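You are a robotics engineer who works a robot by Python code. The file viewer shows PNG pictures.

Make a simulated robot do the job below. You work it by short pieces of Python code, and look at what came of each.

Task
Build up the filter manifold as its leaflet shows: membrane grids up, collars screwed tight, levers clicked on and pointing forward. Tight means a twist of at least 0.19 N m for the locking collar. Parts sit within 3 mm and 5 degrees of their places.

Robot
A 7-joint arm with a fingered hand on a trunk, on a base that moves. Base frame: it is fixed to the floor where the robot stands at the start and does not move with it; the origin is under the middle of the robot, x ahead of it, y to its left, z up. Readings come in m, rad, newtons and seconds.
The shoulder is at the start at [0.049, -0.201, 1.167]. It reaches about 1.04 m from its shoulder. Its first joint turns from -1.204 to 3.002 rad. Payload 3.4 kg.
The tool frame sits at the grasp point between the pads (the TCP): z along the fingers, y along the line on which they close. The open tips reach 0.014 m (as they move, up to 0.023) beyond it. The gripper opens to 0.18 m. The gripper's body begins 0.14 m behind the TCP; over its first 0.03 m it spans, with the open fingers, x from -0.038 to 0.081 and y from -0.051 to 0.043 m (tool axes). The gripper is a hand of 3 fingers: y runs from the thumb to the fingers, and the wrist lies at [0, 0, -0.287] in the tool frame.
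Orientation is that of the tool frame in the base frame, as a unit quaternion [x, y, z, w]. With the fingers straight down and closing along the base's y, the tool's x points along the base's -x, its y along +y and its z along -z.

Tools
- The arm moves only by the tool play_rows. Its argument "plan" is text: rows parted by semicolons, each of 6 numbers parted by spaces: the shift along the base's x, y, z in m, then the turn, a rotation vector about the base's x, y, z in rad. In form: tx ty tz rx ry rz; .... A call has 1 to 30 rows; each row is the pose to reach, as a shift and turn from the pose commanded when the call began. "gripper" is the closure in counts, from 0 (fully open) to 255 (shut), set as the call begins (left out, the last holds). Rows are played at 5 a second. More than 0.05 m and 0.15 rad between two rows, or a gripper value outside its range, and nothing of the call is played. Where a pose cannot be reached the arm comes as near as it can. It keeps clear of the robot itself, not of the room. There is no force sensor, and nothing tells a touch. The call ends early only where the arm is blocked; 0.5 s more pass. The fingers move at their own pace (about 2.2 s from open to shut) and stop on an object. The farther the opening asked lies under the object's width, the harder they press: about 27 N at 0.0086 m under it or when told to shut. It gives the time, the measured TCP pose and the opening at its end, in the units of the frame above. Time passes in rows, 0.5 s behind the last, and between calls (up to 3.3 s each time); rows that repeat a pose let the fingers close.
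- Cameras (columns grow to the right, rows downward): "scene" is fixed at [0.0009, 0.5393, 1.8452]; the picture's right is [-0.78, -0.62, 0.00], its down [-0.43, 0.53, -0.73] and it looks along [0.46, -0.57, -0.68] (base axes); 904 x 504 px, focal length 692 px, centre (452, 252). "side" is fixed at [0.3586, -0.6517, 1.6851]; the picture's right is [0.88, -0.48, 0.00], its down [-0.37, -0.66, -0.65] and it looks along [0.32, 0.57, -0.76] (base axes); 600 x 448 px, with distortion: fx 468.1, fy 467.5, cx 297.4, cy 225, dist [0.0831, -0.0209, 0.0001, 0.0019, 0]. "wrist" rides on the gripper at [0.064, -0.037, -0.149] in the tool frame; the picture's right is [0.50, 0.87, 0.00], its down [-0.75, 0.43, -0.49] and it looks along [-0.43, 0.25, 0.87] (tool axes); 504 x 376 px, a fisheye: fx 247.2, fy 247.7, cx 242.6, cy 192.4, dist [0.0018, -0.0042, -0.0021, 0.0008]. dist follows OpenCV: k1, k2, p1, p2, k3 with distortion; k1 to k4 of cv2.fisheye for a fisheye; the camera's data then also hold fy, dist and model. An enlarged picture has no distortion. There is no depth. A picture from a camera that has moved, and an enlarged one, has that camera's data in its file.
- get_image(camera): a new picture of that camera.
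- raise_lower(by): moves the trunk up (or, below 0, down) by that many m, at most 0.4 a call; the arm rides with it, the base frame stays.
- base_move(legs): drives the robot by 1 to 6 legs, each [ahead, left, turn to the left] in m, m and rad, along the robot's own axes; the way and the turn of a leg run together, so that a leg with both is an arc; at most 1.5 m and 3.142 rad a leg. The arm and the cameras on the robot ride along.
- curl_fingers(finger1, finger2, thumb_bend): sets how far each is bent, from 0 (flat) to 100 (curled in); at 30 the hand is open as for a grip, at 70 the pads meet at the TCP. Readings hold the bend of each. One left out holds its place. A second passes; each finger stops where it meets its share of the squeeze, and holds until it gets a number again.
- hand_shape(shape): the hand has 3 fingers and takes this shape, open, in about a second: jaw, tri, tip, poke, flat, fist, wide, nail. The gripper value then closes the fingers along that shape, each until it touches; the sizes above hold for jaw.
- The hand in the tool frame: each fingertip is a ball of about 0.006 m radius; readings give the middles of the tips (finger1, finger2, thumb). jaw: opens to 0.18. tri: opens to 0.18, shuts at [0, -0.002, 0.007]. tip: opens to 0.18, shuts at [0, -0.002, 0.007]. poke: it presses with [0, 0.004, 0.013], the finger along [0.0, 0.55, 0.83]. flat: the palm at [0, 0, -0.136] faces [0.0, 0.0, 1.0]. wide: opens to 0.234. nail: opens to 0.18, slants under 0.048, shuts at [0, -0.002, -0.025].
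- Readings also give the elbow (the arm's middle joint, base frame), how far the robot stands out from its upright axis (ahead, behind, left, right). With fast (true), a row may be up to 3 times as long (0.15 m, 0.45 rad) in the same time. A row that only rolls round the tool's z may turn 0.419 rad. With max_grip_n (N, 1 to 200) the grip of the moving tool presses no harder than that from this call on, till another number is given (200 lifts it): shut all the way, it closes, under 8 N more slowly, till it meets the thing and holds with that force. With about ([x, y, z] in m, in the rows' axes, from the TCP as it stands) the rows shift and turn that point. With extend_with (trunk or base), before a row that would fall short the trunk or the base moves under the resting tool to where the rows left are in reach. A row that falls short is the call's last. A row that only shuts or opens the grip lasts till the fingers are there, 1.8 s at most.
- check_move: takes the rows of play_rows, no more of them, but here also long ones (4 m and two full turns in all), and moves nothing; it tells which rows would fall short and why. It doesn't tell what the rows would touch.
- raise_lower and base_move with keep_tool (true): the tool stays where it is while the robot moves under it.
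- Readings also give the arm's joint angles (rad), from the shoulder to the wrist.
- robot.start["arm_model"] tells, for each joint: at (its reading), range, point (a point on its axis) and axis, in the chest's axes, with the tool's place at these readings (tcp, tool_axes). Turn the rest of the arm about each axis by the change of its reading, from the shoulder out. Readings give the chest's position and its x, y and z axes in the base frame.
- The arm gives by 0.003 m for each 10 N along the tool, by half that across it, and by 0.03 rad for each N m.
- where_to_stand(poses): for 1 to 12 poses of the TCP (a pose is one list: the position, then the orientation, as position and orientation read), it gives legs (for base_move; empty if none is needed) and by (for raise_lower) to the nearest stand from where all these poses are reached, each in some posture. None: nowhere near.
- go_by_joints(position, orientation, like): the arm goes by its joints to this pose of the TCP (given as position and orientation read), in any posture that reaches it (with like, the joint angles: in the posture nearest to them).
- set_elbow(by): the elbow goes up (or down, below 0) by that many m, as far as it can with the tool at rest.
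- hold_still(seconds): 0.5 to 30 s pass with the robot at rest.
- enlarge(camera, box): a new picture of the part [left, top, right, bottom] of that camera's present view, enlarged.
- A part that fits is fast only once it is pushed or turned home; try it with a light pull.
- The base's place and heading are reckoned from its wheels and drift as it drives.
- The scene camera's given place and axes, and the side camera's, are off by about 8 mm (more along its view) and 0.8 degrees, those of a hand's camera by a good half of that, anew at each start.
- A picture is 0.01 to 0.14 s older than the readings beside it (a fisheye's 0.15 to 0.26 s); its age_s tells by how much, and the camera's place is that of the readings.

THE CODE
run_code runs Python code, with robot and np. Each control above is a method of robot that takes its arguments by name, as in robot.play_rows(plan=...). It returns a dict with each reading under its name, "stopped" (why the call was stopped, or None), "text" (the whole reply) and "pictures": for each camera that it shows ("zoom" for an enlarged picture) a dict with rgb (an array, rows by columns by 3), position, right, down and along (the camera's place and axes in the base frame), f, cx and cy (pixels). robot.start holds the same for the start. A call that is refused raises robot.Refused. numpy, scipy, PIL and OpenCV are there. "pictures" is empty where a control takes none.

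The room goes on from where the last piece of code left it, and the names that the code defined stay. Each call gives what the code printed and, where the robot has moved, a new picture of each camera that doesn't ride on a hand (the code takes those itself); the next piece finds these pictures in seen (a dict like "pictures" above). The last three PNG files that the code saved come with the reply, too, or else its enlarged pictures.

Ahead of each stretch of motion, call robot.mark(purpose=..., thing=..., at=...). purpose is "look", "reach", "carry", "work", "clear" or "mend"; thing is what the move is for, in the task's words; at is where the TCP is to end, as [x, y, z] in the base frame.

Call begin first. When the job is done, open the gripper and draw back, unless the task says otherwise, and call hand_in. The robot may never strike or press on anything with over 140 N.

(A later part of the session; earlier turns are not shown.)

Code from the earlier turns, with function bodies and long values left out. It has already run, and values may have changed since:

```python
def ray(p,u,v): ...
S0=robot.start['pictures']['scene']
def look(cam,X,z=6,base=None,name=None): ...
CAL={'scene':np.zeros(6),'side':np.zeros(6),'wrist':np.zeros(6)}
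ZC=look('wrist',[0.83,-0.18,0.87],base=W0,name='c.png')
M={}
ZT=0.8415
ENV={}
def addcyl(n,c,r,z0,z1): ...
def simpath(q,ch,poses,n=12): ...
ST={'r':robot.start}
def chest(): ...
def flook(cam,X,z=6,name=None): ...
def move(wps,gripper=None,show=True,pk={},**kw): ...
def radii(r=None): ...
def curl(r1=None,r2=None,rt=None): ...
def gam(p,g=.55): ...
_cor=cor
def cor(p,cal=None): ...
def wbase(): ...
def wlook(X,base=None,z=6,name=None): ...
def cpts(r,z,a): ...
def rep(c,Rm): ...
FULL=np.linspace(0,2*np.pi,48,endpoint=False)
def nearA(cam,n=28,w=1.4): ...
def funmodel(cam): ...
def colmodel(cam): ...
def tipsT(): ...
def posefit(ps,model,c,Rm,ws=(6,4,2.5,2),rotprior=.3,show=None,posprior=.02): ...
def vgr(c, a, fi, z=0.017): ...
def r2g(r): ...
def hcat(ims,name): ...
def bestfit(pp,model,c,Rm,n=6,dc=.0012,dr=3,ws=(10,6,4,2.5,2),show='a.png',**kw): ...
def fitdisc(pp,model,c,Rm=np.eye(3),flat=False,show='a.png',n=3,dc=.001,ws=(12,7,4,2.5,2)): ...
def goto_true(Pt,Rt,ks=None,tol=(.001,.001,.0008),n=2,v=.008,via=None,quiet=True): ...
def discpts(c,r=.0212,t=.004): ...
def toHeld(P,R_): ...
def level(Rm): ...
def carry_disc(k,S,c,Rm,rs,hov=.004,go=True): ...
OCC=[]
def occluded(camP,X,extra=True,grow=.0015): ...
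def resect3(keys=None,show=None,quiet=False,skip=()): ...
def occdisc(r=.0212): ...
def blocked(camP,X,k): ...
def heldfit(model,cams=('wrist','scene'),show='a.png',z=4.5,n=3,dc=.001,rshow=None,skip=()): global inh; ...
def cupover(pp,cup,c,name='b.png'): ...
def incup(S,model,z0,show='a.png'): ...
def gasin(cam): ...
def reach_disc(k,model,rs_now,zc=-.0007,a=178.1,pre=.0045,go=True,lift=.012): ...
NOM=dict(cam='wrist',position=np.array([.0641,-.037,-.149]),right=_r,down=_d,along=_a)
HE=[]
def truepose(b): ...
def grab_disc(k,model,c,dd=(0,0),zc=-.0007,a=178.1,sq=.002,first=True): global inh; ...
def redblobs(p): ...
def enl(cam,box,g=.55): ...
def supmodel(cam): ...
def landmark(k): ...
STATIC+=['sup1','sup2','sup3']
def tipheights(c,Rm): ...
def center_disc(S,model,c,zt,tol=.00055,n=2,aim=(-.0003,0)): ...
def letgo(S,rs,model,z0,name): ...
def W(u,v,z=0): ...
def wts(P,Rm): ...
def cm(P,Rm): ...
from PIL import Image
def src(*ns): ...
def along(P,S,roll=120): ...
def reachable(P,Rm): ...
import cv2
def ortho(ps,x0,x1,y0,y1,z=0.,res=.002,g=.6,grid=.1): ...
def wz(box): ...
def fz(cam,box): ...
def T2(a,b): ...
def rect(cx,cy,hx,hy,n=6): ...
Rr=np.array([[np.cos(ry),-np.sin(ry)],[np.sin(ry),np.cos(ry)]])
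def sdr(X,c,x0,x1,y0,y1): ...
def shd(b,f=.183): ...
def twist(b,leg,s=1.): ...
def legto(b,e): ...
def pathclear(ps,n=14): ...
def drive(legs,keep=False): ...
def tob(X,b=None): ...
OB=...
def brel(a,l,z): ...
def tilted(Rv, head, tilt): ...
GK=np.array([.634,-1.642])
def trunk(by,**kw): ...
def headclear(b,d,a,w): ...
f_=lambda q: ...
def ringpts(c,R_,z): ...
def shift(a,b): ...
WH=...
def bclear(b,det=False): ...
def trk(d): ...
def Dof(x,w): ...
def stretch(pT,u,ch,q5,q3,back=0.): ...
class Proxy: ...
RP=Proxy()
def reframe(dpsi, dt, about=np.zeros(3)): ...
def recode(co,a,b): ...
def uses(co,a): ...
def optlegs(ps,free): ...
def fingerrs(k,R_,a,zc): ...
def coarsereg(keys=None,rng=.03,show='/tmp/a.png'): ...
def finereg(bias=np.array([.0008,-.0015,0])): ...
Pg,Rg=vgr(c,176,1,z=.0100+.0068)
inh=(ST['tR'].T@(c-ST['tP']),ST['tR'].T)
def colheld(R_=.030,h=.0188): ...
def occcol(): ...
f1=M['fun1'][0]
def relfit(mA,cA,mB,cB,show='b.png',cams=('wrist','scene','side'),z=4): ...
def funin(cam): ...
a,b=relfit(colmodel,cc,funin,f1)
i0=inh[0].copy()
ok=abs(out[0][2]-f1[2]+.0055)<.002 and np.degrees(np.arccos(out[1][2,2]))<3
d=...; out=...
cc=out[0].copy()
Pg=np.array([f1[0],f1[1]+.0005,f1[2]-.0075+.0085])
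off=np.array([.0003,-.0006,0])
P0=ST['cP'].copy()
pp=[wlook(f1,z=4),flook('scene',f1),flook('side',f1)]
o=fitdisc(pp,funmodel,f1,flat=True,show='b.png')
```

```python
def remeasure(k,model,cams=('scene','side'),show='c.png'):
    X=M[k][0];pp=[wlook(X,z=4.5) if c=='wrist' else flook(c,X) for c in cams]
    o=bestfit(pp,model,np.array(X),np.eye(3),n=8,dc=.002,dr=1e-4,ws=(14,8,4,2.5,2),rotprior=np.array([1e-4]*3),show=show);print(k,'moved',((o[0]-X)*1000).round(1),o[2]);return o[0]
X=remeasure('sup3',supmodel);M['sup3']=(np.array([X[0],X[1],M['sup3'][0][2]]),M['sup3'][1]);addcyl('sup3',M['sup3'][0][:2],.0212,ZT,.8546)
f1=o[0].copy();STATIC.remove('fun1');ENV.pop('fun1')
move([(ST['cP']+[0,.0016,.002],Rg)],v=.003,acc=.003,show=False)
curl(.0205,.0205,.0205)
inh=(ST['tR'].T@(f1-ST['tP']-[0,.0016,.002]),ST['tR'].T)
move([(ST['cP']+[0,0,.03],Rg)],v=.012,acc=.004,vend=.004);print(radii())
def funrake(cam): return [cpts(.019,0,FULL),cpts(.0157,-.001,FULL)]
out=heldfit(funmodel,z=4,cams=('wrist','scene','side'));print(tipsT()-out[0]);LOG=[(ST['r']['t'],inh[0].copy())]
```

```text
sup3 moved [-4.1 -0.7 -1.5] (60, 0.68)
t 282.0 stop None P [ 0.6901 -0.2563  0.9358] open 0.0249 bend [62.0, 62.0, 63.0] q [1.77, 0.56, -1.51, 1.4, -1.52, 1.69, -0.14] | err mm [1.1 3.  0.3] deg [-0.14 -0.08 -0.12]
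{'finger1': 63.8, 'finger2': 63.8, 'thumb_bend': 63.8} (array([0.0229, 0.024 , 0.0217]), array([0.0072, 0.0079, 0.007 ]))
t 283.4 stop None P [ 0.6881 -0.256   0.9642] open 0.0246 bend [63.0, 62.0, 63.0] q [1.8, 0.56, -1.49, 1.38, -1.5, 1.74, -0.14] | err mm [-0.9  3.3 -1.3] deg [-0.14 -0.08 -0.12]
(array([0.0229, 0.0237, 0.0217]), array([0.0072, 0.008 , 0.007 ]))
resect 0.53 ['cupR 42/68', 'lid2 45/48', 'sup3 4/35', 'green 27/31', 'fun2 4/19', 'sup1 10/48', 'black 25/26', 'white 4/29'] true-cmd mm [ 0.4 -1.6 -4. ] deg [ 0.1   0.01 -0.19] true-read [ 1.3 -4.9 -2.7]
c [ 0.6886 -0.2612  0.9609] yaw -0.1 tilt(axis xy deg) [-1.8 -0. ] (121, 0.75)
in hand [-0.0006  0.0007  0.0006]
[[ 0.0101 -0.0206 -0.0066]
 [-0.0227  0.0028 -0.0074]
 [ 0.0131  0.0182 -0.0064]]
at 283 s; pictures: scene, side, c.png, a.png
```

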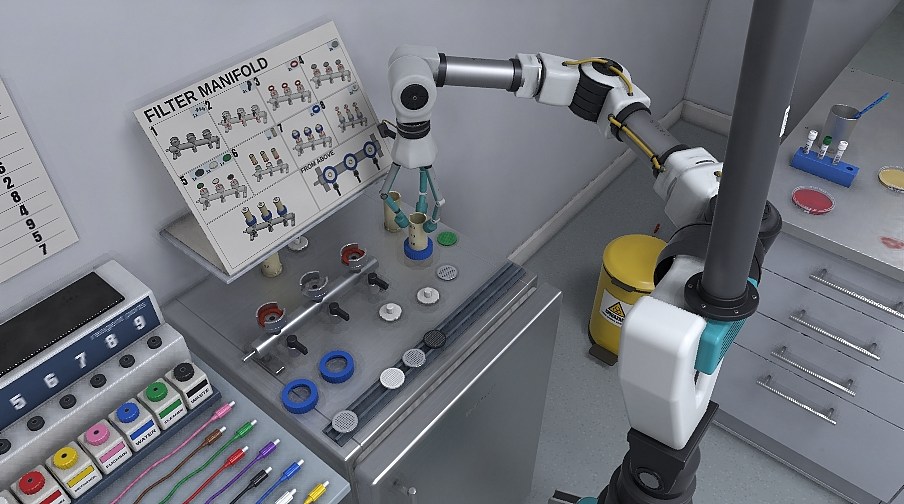

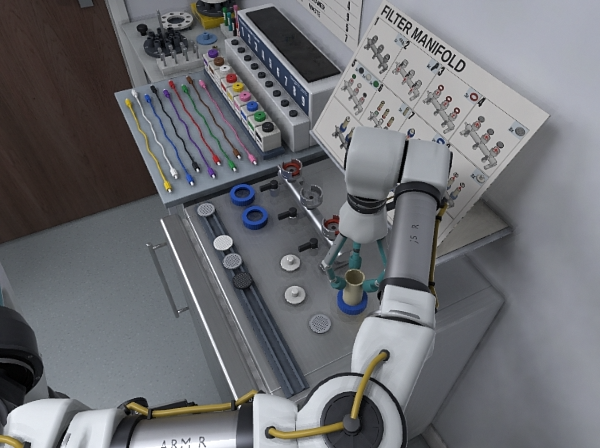

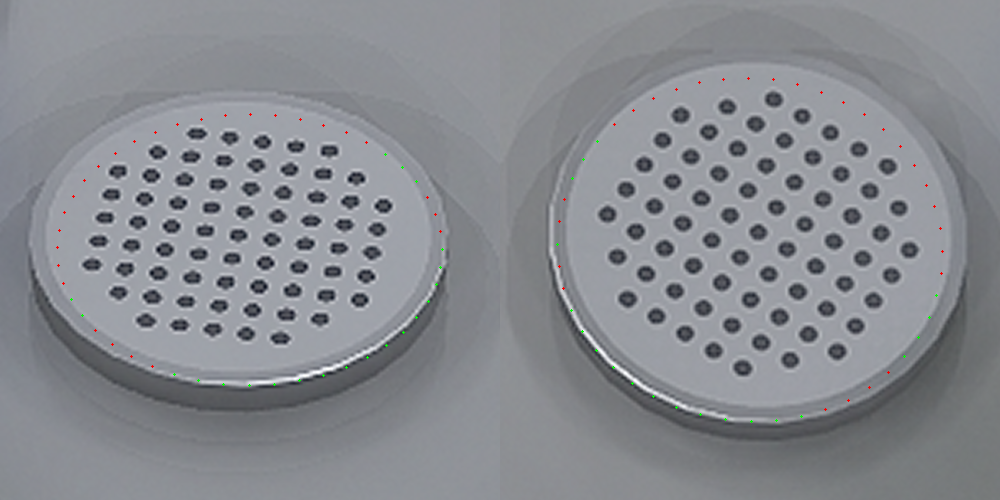

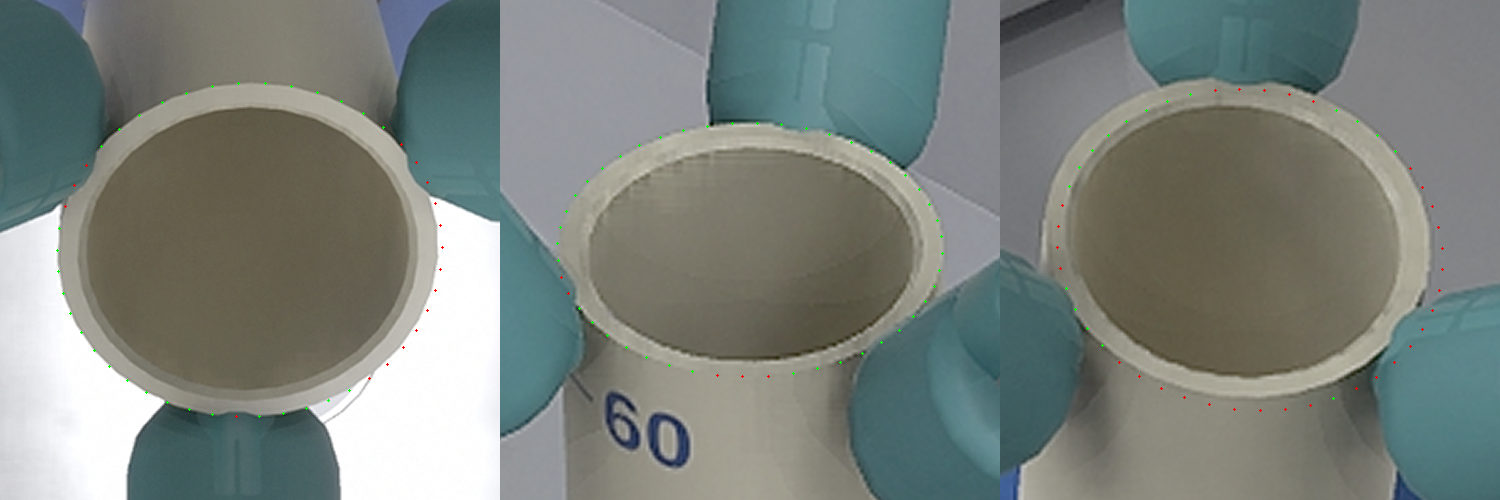

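```python
def flatfit(k,model,cams=('scene','side'),X=None,show='c.png',n=10,dc=.002):
    X=np.array(M[k][0] if X is None else X);pp=[wlook(X,z=4.5) if c=='wrist' else flook(c,X) for c in cams];rng=np.random.default_rng(0);best=None
    for i in range(n):
        o=posefit(pp,model,X+np.r_[rng.normal(size=2)*dc*(i>0),0],np.eye(3),ws=(5,3,2),rotprior=np.array([1e-4]*3),posprior=np.array([.02,.02,1e-5]));sc=o[2][0]*o[2][1]
        if best is None or sc>best[0]: best=(sc,o)
    o=posefit(pp,model,best[1][0],np.eye(3),ws=(2.5,2),rotprior=np.array([1e-4]*3),posprior=np.array([.02,.02,1e-5]),show=show);print(k,o[0].round(4),'moved',((o[0]-M[k][0])*1000).round(1),o[2]);return o[0]
def supmodel2(cam): return [cpts(.0195,0,FULL),cpts(.0212,-.0045,nearA(cam))]
X=flatfit('sup3',supmodel2,X=[.6155,-.2618,.8546]);M['sup3']=(X,M['sup3'][1]);addcyl('sup3',X[:2],.0212,ZT,.8546)
def wtool(XT,z=4):
    # wrist picture with its pose in the tool frame
    b=RP.get_image(camera='wrist')['pictures']['wrist'];b['cam']='wrist';P,Rm=ST['P'],ST['R']
    p=look('wrist',P+Rm@np.array(XT),z=z,base=_cor(b,CAL));p['position']=Rm.T@(p['position']-P)
    for k in('right','down','along'): p[k]=Rm.T@p[k]
    return p
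FLIP=np.diag([1.,-1,-1])
def rakefit(show='a.png',c0=None,R0=None):
    global RK
    c0=RK[0] if c0 is None else c0;R0=RK[1] if R0 is None else R0
    def model(cam):
        a=FULL[np.cos(FULL-np.arctan2(cam[1],cam[0]))>.25]
        return [cpts(.019,0,FULL),cpts(.0298,-ZC,a),cpts(.0298,-ZC-.0188,a[np.cos(a-np.arctan2(cam[1],cam[0]))>.6])]
    pp=[wtool(c0+R0@[0,0,-.025],z=2.6)]
    o=bestfit(pp,model,c0,R0,n=4,dc=.0006,dr=1,ws=(7,4,2.5,2),rotprior=np.array([.3,.3,1e-4]),show=show);RK=o[:2]
    tp=(np.array(ST['r']['fingertips'])-o[0])@o[1]
    print('t %.1f top'%ST['r']['t'],(o[0]*1000).round(1),'axis',np.degrees(-o[1][:2,2]).round(1),'tips below rim',(-tp[:,2]*1000).round(1),o[2]);return o
ZC=.0825-.006-.0055
resect3();pp=[flook('scene',ST['tP']-[0,0,.07]),flook('side',ST['tP']-[0,0,.07])]
ft=fitdisc([flook('scene',ST['tP']),flook('side',ST['tP'])],funmodel,ST['tP']-[0,0,.0006],show='b.png')
def colm2(cam): a=FULL[np.cos(FULL-np.arctan2(cam[1],cam[0]))>-.3];return [cpts(.0298,0,a),cpts(.0298,-.0188,nearA(cam))]
ct=fitdisc(pp,colm2,ft[0]-[0,0,ZC],show='b.png');print('collar top below rim',ft[0]-ct[0])
ZC=(ft[0]-ct[0])[2];o=rakefit(c0=np.array([0,0,.0006]),R0=FLIP)
```

```text
sup3 [ 0.6156 -0.2622  0.8546] moved [1.2 0.4 0. ] (137, 0.97)
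resect 0.67 ['cupR 54/68', 'lid2 45/48', 'sup3 5/36', 'green 27/31', 'fun2 12/19', 'sup1 11/48', 'black 25/26', 'white 26/29'] true-cmd mm [ 0.6 -0.9 -3.9] deg [-0.19  0.14 -0.09] true-read [ 1.6 -4.2 -2.7]
c [ 0.6877 -0.2603  0.9627] yaw 0.0 tilt(axis xy deg) [ 1.2 -1.2] (82, 0.85)
c [ 0.6891 -0.2607  0.8929] yaw 0.0 tilt(axis xy deg) [-2.1  0.3] (108, 0.81)
collar top below rim [-0.0014  0.0005  0.0697]
t 283.4 top [-0.7  1.4  0.4] axis [ 1.3 -0.5] tips below rim [7.1 7.  6.8] (79, 0.96)
at 283 s; pictures: c.png, b.png, a.png
```

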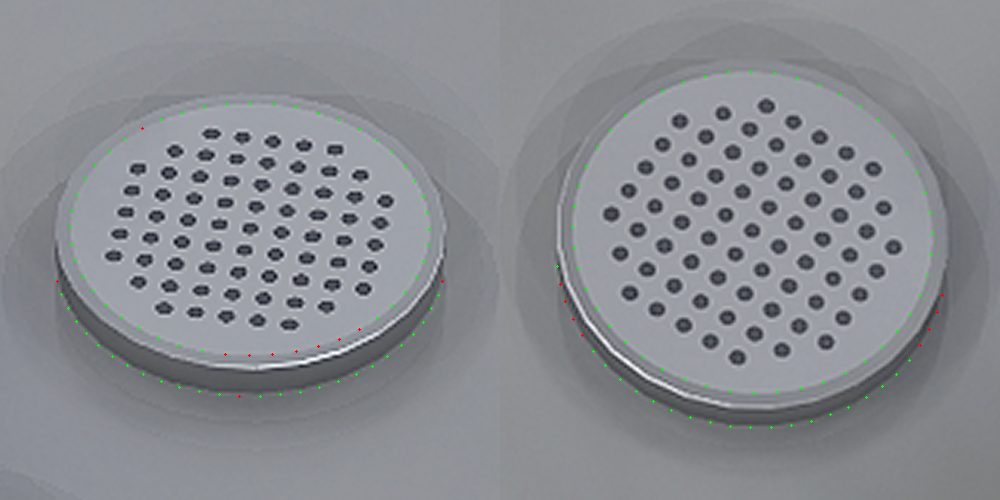

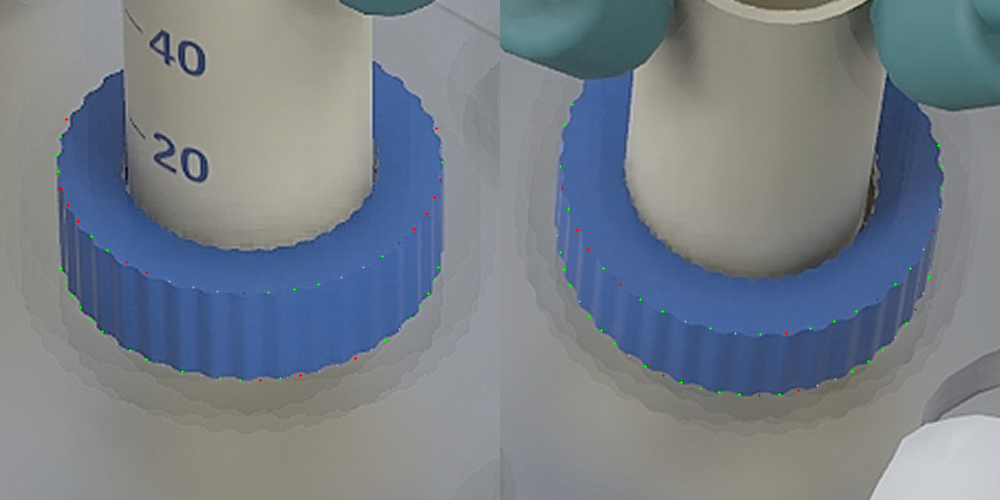

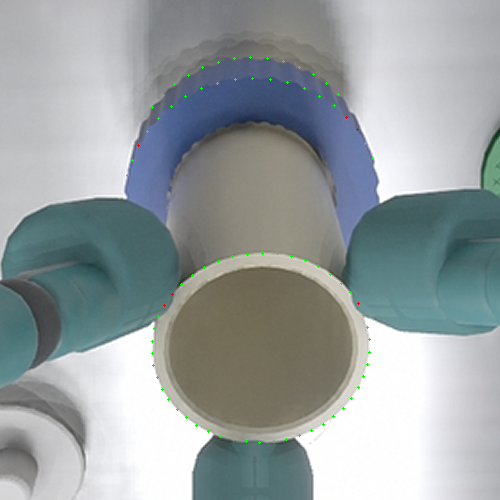

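```python
ST['cR']=Rg
Rm=vgr([0,0],150,1)[1];P=brel(.45,-.56,.985)
w=[(ST['cP']+[-.01,-.03,.025],Rg),(P,Rm)]
q=simpath(np.array(ST['r']['joint angles']),chest(),[('a',*w[0]),('b',*w[1])])
bo=np.array(ST['r']['robot x, y, heading'])
ps=[bo,np.array([.078,-.565,np.radians(-8)]),np.array([.43,-.612,np.radians(-9)])]
pc=pathclear(ps);print(bo,[np.round(c,3) for c in pc])
RP.mark(purpose='mend',thing='gasket on the floor, with the funnel as a rake',at=[.64,-1.55,.11])
r=move(w,v=.04,w=.12,blend=.05,acc=.008);print(r['elbow'],r['stands out'],radii());rakefit()
```

```text
a [ 1.83  0.64 -1.47  1.43 -1.48  1.77 -0.19] 0.0 [ 0.46 -0.56  1.2 ]
   b [ 1.87  1.51 -1.45  1.47 -1.59  1.87 -0.57] 0.0 [ 0.19 -0.73  1.17]
[ 0.0829 -0.1546 -0.005 ] [array([0.071, 0.071, 0.072, 0.069, 0.065, 0.061, 0.058, 0.055, 0.053, 0.051, 0.049, 0.048, 0.047, 0.05 ]), array([0.05 , 0.033, 0.03 , 0.029, 0.029, 0.03 , 0.03 , 0.033, 0.036, 0.04 , 0.043, 0.044, 0.045, 0.046])]
t 288.1 stop None P [ 0.5313 -0.7145  0.9843] open 0.0245 bend [63.0, 62.0, 63.0] q [1.78, 1.49, -1.36, 1.5, -1.6, 1.88, -0.54] | err mm [ 1.2  2.3 -0.7] deg [-0.3   0.17  0.01]
[0.1872, -0.7367, 1.1676] [0.543, 0.281, 0.264, 0.676] (array([0.0229, 0.0237, 0.0217]), array([0.0072, 0.008 , 0.007 ]))
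t 288.1 top [-1.5  0.9  2.8] axis [ 1.3 -0.7] tips below rim [4.7 4.6 4.5] (79, 0.96)
at 288 s; pictures: scene, side, a.png
```

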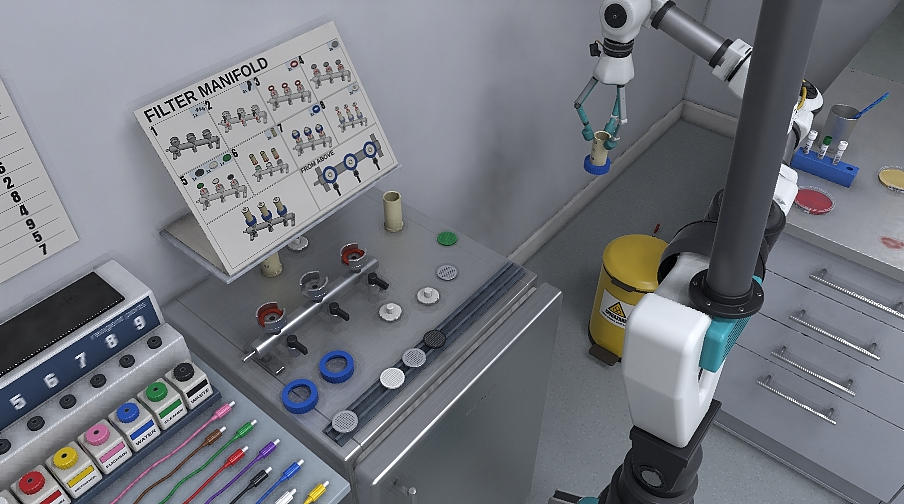

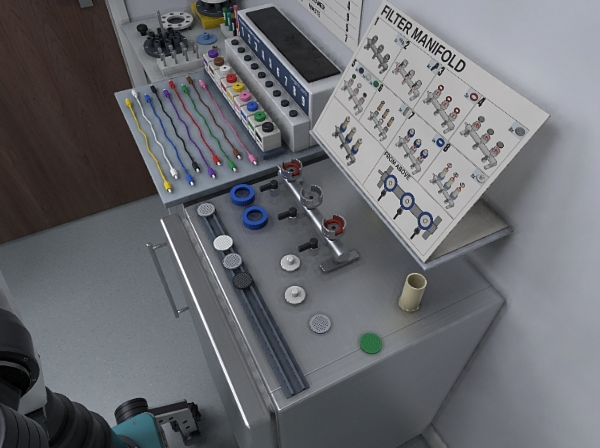

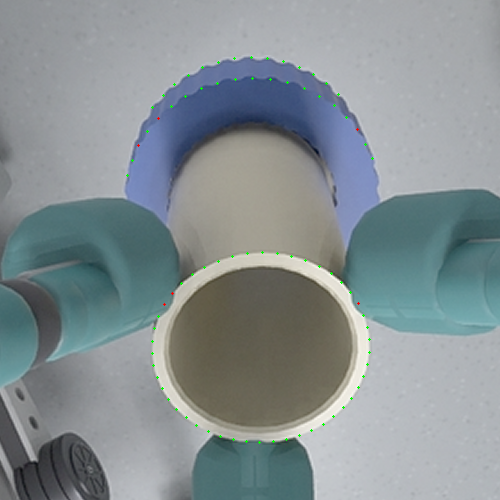

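```python
print({k:v for k,v in NOM.items() if k!='rgb'},CAL['wrist'],np.round(np.mean(HE,0),4),np.round(np.std(HE,0),4))
def wtool(XT,z=4):
    b=RP.get_image(camera='wrist')['pictures']['wrist'];b['cam']='wrist'
    for k in('position','right','down','along'): b[k]=np.array(NOM[k])
    p=look('wrist',np.array(XT),z=z,base=_cor(b,CAL))
    for k in('position','right','down','along'): p[k]=np.array(NOM[k])
    return p
o=rakefit();RKP=wtool([0,0,.025],2.6)
```

```text
{'cam': 'wrist', 'position': array([ 0.0641, -0.037 , -0.149 ]), 'right': array([0.5  , 0.866, 0.   ]), 'down': array([-0.7534,  0.435 , -0.493 ]), 'along': array([-0.427 ,  0.2465,  0.87  ])} [-0.006  -0.0044 -0.0053  0.0063 -0.0058 -0.0021] [ 0.0634 -0.0367 -0.1488] [0.0008 0.0008 0.001 ]
t 288.1 top [-1.2  0.8  2. ] axis [ 1.3 -0.6] tips below rim [5.5 5.5 5.3] (79, 0.97)
at 288 s; pictures: a.png
```

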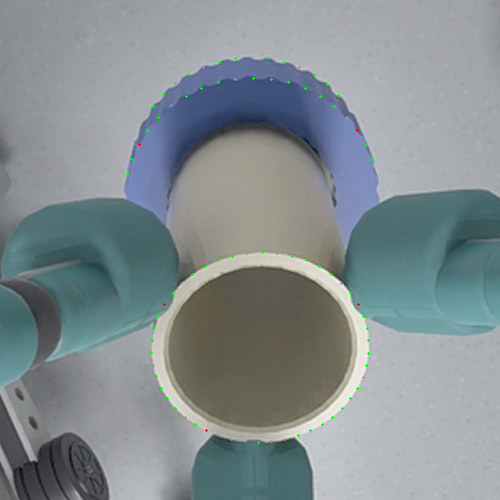

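```python
o_,d_=ray(cor(S0),888,94);tips=[o_+d_*(y-o_[1])/d_[1] for y in (-1.12,-1.2)];print(np.round(tips,3))
assert max(t[2] for t in tips)<1.085
r=drive([legto(a,e) for a,e in zip(ps[:-1],ps[1:])]);print(radii());rakefit()
bo=np.array(r['robot x, y, heading']);print(bclear(bo,True))
wraw=wbase();Image.fromarray(gam(wraw,.7)).resize((1008,752),Image.LANCZOS).save('/tmp/b.png')
tl=[cor(wraw)]+[wz(b) for b in ([30,130,156,256],[130,180,256,306],[60,220,186,346],[180,60,306,186])]
Image.fromarray(ortho(tl,.1,1.05,-1.8,-.25,res=.001)).save('/tmp/ortho.png')
```

```text
[[ 0.058 -1.12   1.072]
 [ 0.06  -1.2    1.034]]
t 299.3 stop None P [ 0.7994 -1.2202  0.9855] open 0.0245 bend [63.0, 62.0, 63.0] q [1.78, 1.49, -1.36, 1.5, -1.6, 1.88, -0.54]
[0.4306, -0.601, -0.142] [0.543, 0.29, 0.262, 0.676] [0.4614, -1.1913, 1.1709] [-0.264, 0.278] [0.467, -0.6147, 1.1574]
(array([0.0229, 0.0237, 0.0217]), array([0.0072, 0.008 , 0.007 ]))
t 299.3 top [-1.2  0.8  1.9] axis [ 1.3 -0.6] tips below rim [5.6 5.5 5.3] (78, 0.99)
{'cab': 0.038, 'bench': 0.091, 'plinth': 0.11, 'hand': 0.163, 'bin': 0.117, 'pedal': 0.06, 'wall': 0.251}
at 299 s; pictures: scene, side, a.png, b.png, ortho.png
```

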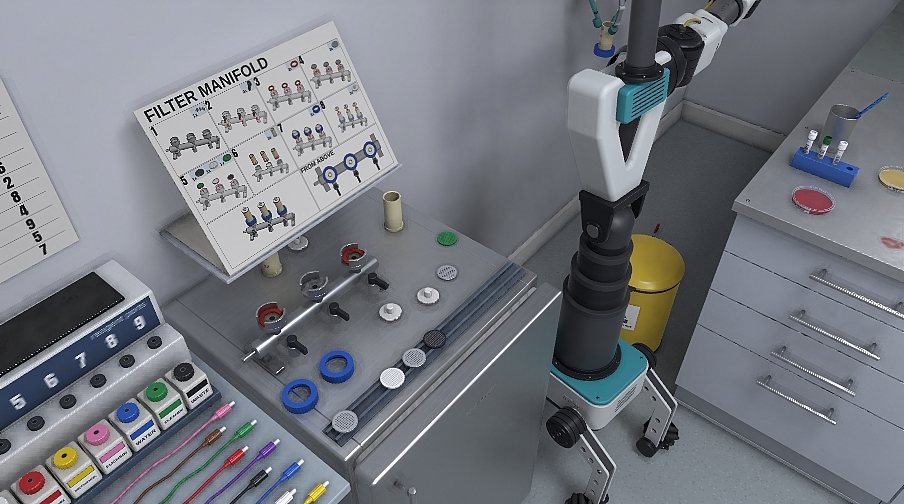

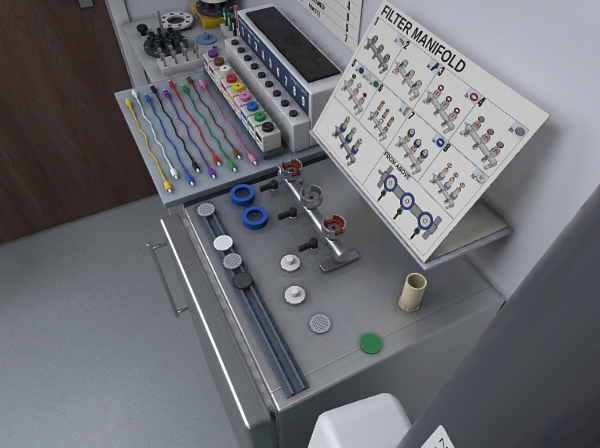

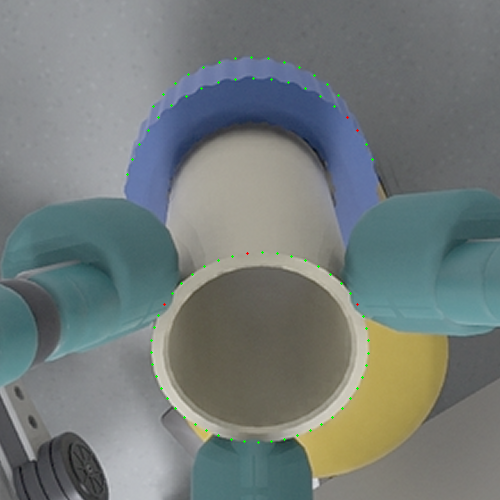

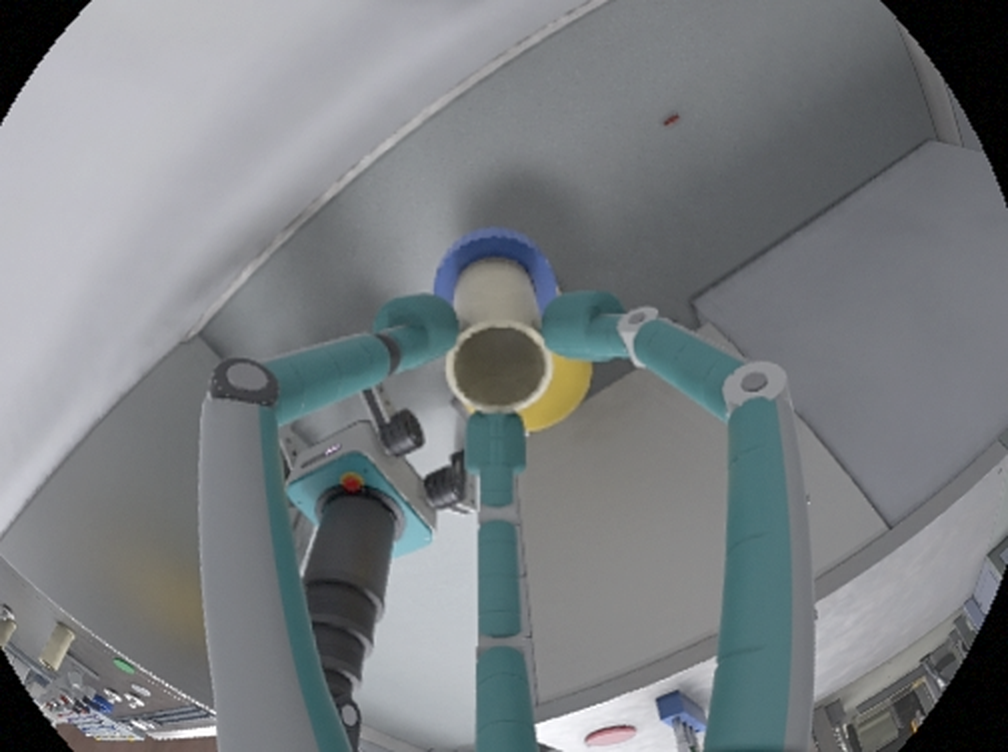

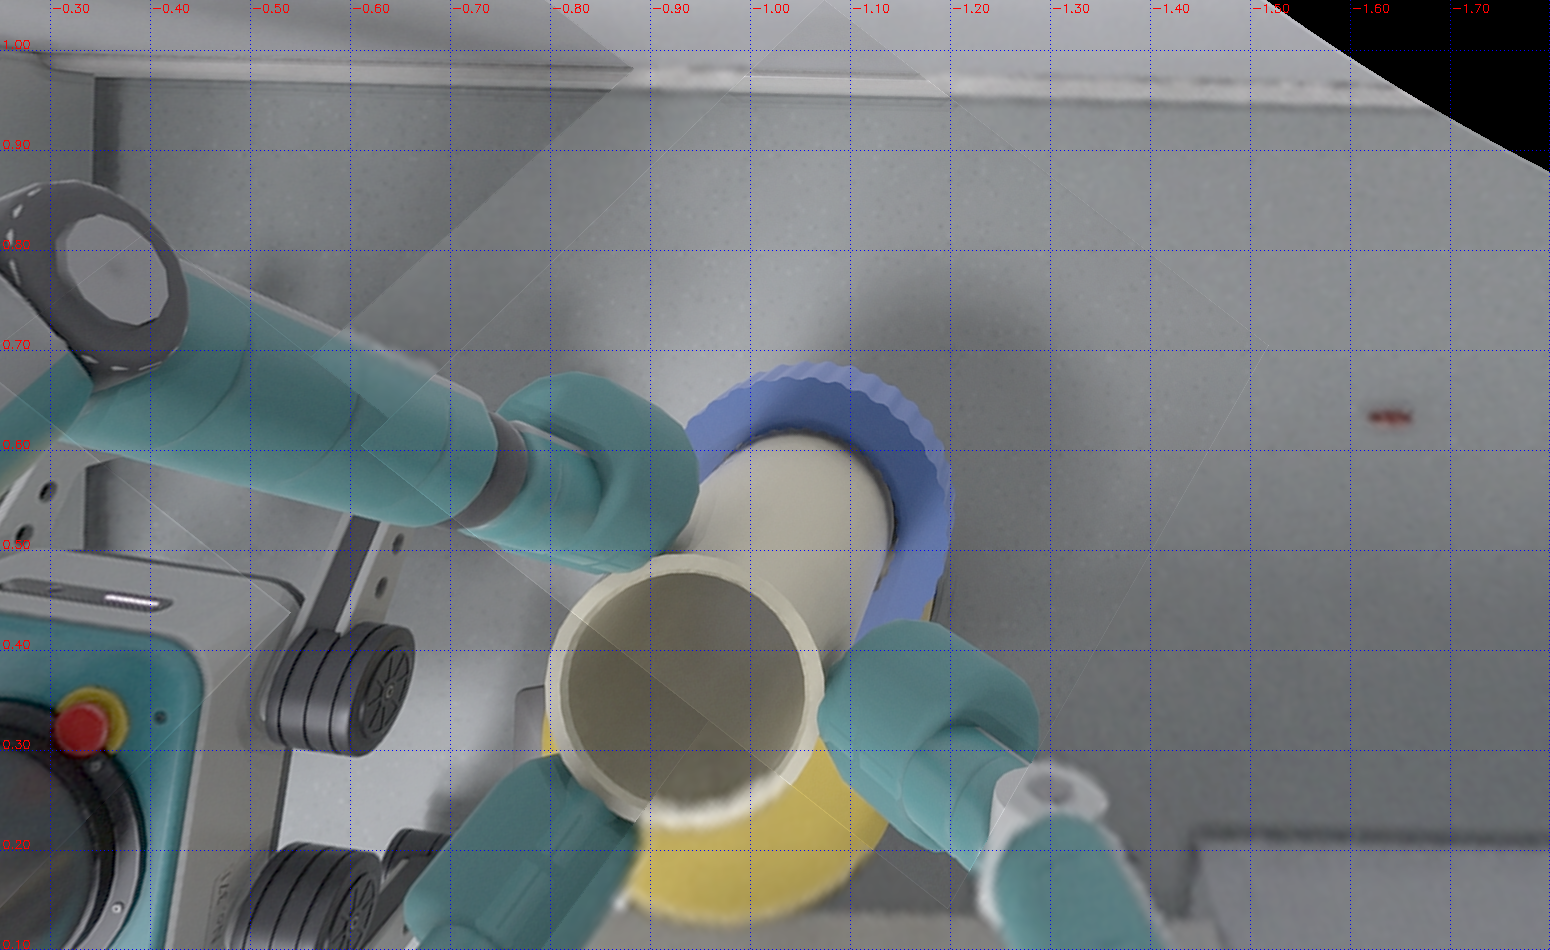

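```python
RP.mark(purpose='mend',thing='gasket on the floor, with the funnel as a rake',at=[.76,-1.24,.36])
r=trunk(-.19)
P=np.array([.755,-1.215,.37]);Rm=vgr([0,0],150,1)[1]
q=simpath(np.array(r['joint angles']),chest(),[('b',P,Rm)])
r=move([(P,Rm)],v=.04,w=.12,acc=.008);print(r['elbow'],r['stands out'],radii());rakefit()
wraw=wbase();Image.fromarray(gam(wraw,.7)).resize((1008,752),Image.LANCZOS).save('/tmp/b.png')
```

```text
t 302.6 stop None P [ 0.7989 -1.2188  0.7955] open 0.0245 bend [63.0, 62.0, 63.0] q [1.21, 1.86, -0.66, 1.72, -1.36, 1.68, -0.56]
out [0.542, 0.29, 0.262, 0.679] elbow [0.4435, -1.1852, 1.039] [-0.074, 0.468] chest [ 0.13  -0.008  0.969] pitch 24.47 shoulder [ 0.546 -0.822  0.961]
   b [ 0.95  1.53 -1.38  1.51 -1.55  0.72 -0.71] 0.0 [ 0.52 -1.21  0.92]
t 306.4 stop None P [ 0.7544 -1.215   0.3701] open 0.0245 bend [63.0, 62.0, 63.0] q [0.91, 1.54, -1.33, 1.52, -1.57, 0.73, -0.69] | err mm [-0.6  0.   0.1] deg [0.06 0.1  0.11]
[0.5133, -1.2072, 0.9269] [0.504, 0.289, 0.262, 0.677] (array([0.0229, 0.0237, 0.0217]), array([0.0072, 0.008 , 0.007 ]))
t 306.4 top [-1.2  0.8  2. ] axis [ 1.3 -0.7] tips below rim [5.6 5.4 5.3] (80, 0.93)
at 306 s; pictures: scene, side, a.png, b.png
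```

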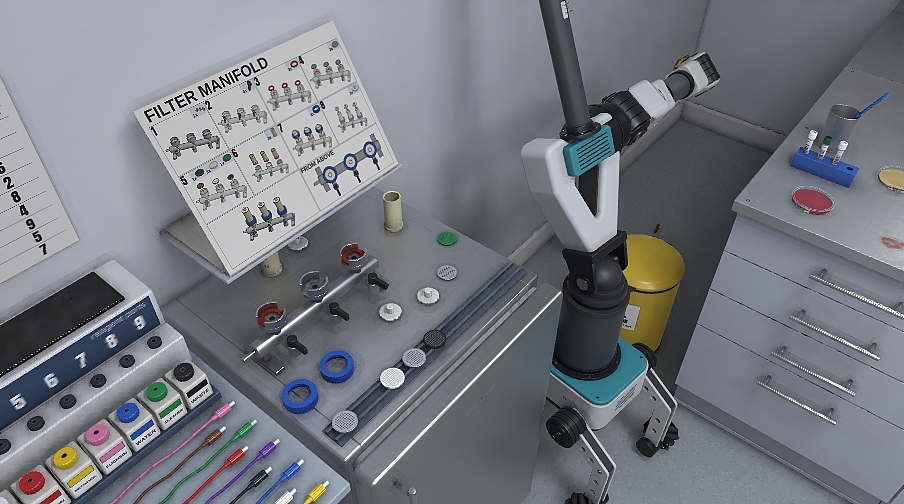

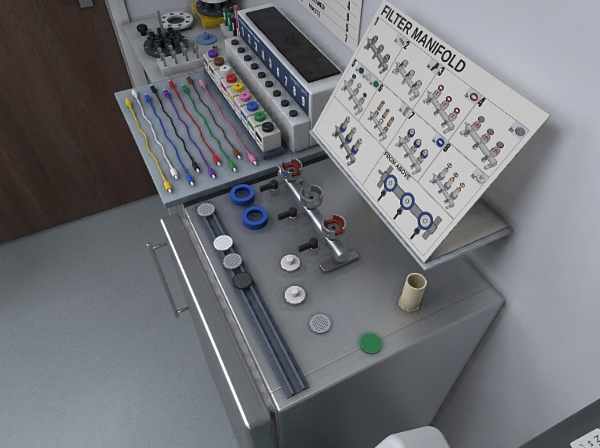

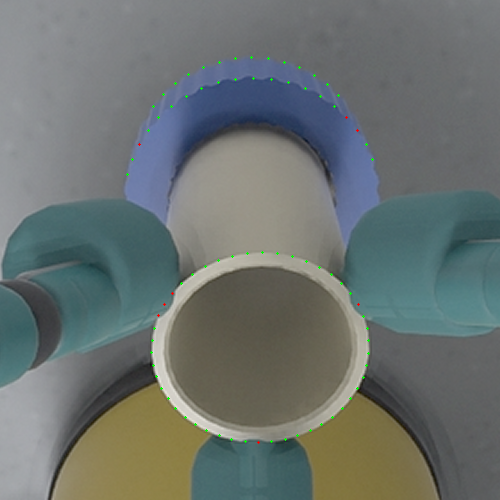

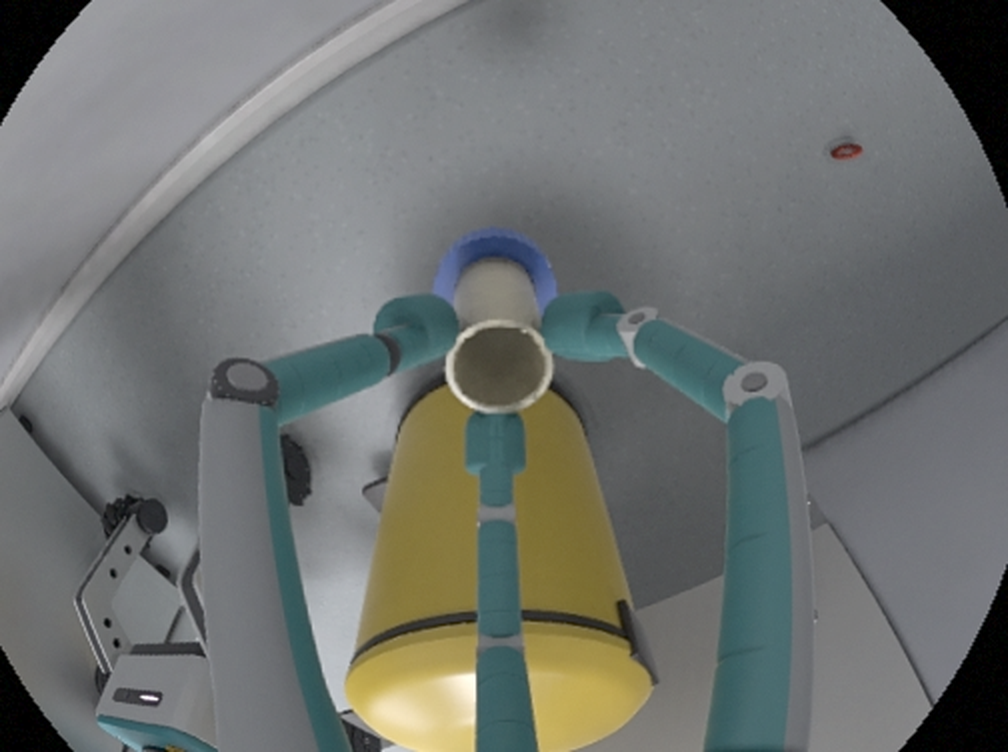

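```python
def drawbase(im,b,x1,y1,res,col=(255,0,0)):
    c,s=np.cos(b[2]),np.sin(b[2]);Rb=np.array([[c,-s],[s,c]])
    for X in np.r_[WH]@Rb.T+b[:2]: cv2.circle(im,(int((y1-X[1])/res),int((x1-X[0])/res)),2,col,-1)
    for X in ringpts(OB['bin'],.124,0): cv2.circle(im,(int((y1-X[1])/res),int((x1-X[0])/res)),2,(0,255,0),-1)
    for X in np.r_[rect(0,-.035,.052,.035)@Rr.T+OB['pedal'],rect(-.1,-.07,.1,.015)@Rr.T+OB['bench']]: cv2.circle(im,(int((y1-X[1])/res),int((x1-X[0])/res)),2,(0,255,0),-1)
    return im
def gaps(boxes=([130,190,230,290],[180,160,300,280])):
    global wraw
    wraw=wbase();tl=[cor(wraw)]+[wz(b) for b in boxes];b=np.array(ST['r']['robot x, y, heading'])
    hcat([drawbase(ortho(tl,.42,.72,-1.1,-.76,z=z,res=.0005,grid=.05),b,.72,-.76,.0005) for z in (0,.03,.051)],'/tmp/o1.png')
    p=fz('scene',[610,370,730,470]);hcat([drawbase(ortho([p],.1,.4,-1.02,-.68,z=z,res=.0005,grid=.05),b,.4,-.68,.0005) for z in (0,.051,.10)],'/tmp/o2.png')
gaps()
tl=[cor(wraw),wz([40,40,160,160]),wz([100,0,220,100])];hcat([ortho(tl,.88,1.04,-1.3,-.7,z=z,res=.0005,grid=.02)[:, :900] for z in (0,.1)],'/tmp/o3.png')
```

```text
at 306 s; pictures: o1.png, o2.png, o3.png
```

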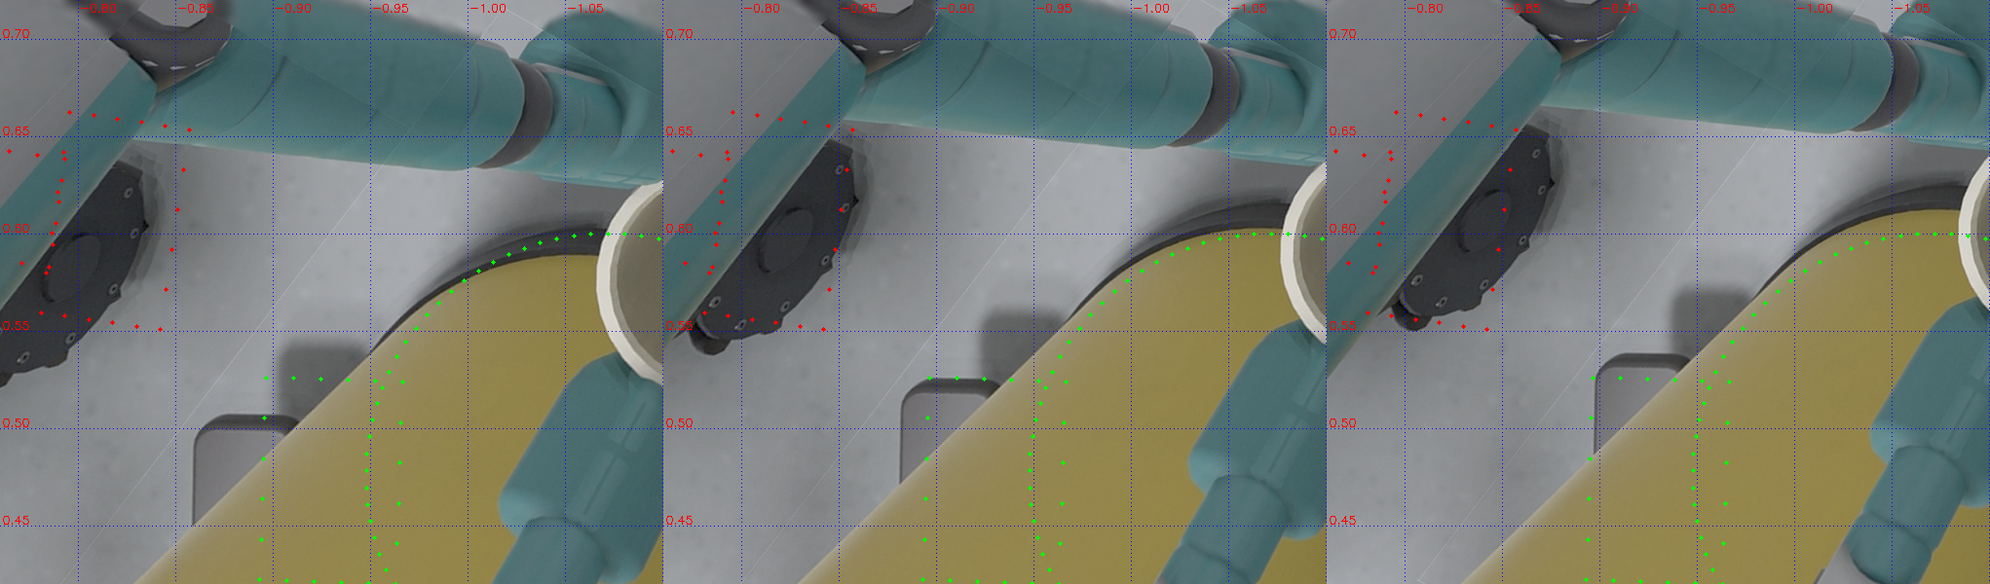

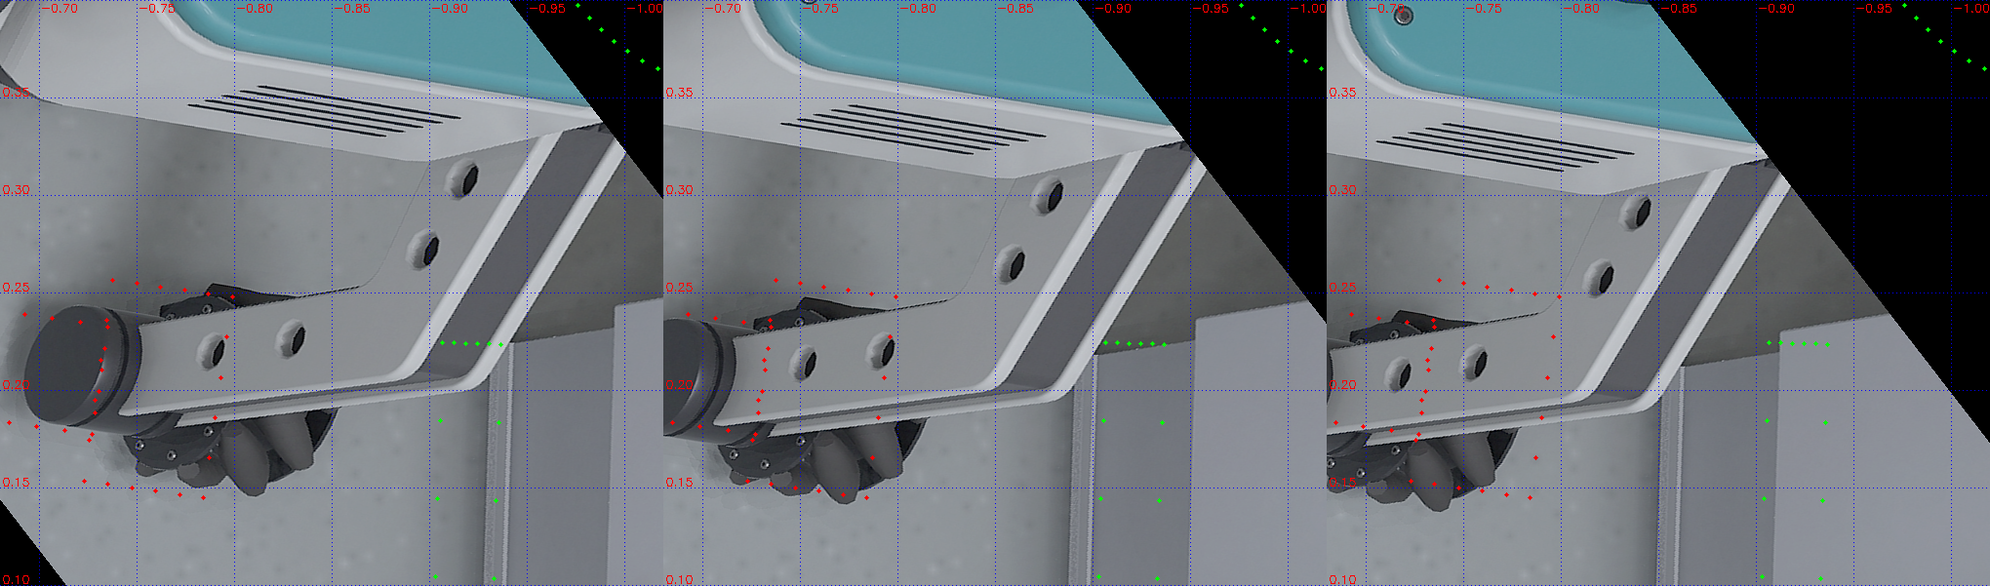

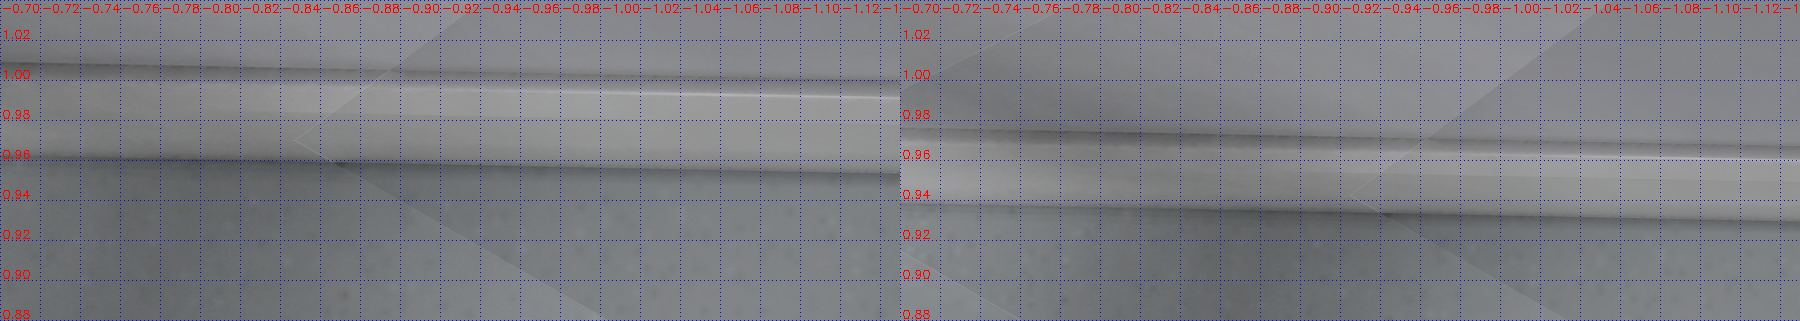

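```python
OB['bench']=np.array([.226,-.855])
def bestpose(mg,hm,w=.07):
    out=[]
    for h in np.arange(-7,-14.1,-.5):
        for x in np.arange(.395,.45,.001):
            ys=None
            for y in np.arange(-.73,-.68,.001):
                if bclear(np.array([x,y,np.radians(h)]))>=mg: ys=y;break
            if ys is None: continue
            for d in np.arange(-.275,-.1,.001):
                p,f,z,A=trk(d);c,s=np.cos(np.radians(h)),np.sin(np.radians(h))
                if .990+.0257*(ys+A*s+w*c)-(x+A*c-w*s)>=hm: break
            out.append((np.linalg.norm(np.r_[shd(np.array([x,ys,np.radians(h)]),f)-GK,z-.021]),x,ys,h,d))
            if len(out)>3 and out[-1][3]==out[-4][3]: break
    return sorted(out)[:3]
GK=np.array([.632,-1.640])
for mg in (.002,.005,.01): print(mg,np.round(bestpose(mg,.004),3))
bo=np.array(ST['r']['robot x, y, heading']);e=np.array([.424,-.699,np.radians(-10)]);pc=pathclear([bo,e]);print(np.round(pc[0],3),bclear(e,True))
if pc[0].min()>.008:
    r=drive([legto(bo,e)],keep=True);bo=np.array(r['robot x, y, heading']);print(bclear(bo,True));gaps()
```

```text
0.002 [[ 1.139  0.41  -0.712 -9.    -0.247]
 [ 1.139  0.413 -0.714 -9.    -0.245]
 [ 1.139  0.408 -0.711 -8.5   -0.248]]
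0.005 [[ 1.141  0.415 -0.712 -9.    -0.244]
 [ 1.142  0.413 -0.71  -9.    -0.245]
 [ 1.142  0.415 -0.71  -9.5   -0.244]]
0.01 [[ 1.146  0.419 -0.707 -9.    -0.242]
 [ 1.146  0.418 -0.707 -9.    -0.242]
 [ 1.146  0.421 -0.707 -9.5   -0.241]]
[0.038 0.046 0.045 0.037 0.031 0.025 0.02  0.017 0.016 0.015 0.015 0.014 0.013 0.012] {'cab': 0.137, 'bench': 0.034, 'plinth': 0.022, 'hand': 0.131, 'bin': 0.017, 'pedal': 0.012, 'wall': 0.249}
t 311.0 stop stopped in leg 1: the robot was blocked (the scanner: something stands in the base's way); the commanded pose is now the measured one P [ 0.7539 -1.2152  0.3701] open 0.0245 bend [63.0, 62.0, 63.0] q [0.93, 1.48, -1.28, 1.72, -1.83, 0.83, -0.37]
[0.4299, -0.6797, -0.174] [0.511, 0.288, 0.271, 0.651] [0.5038, -1.2825, 0.9094] [-0.076, 0.466] [0.5511, -0.7097, 0.9685]
{'cab': 0.119, 'bench': 0.042, 'plinth': 0.042, 'hand': 0.137, 'bin': 0.037, 'pedal': 0.017, 'wall': 0.244}
at 311 s; pictures: scene, side, o1.png, o2.png
```

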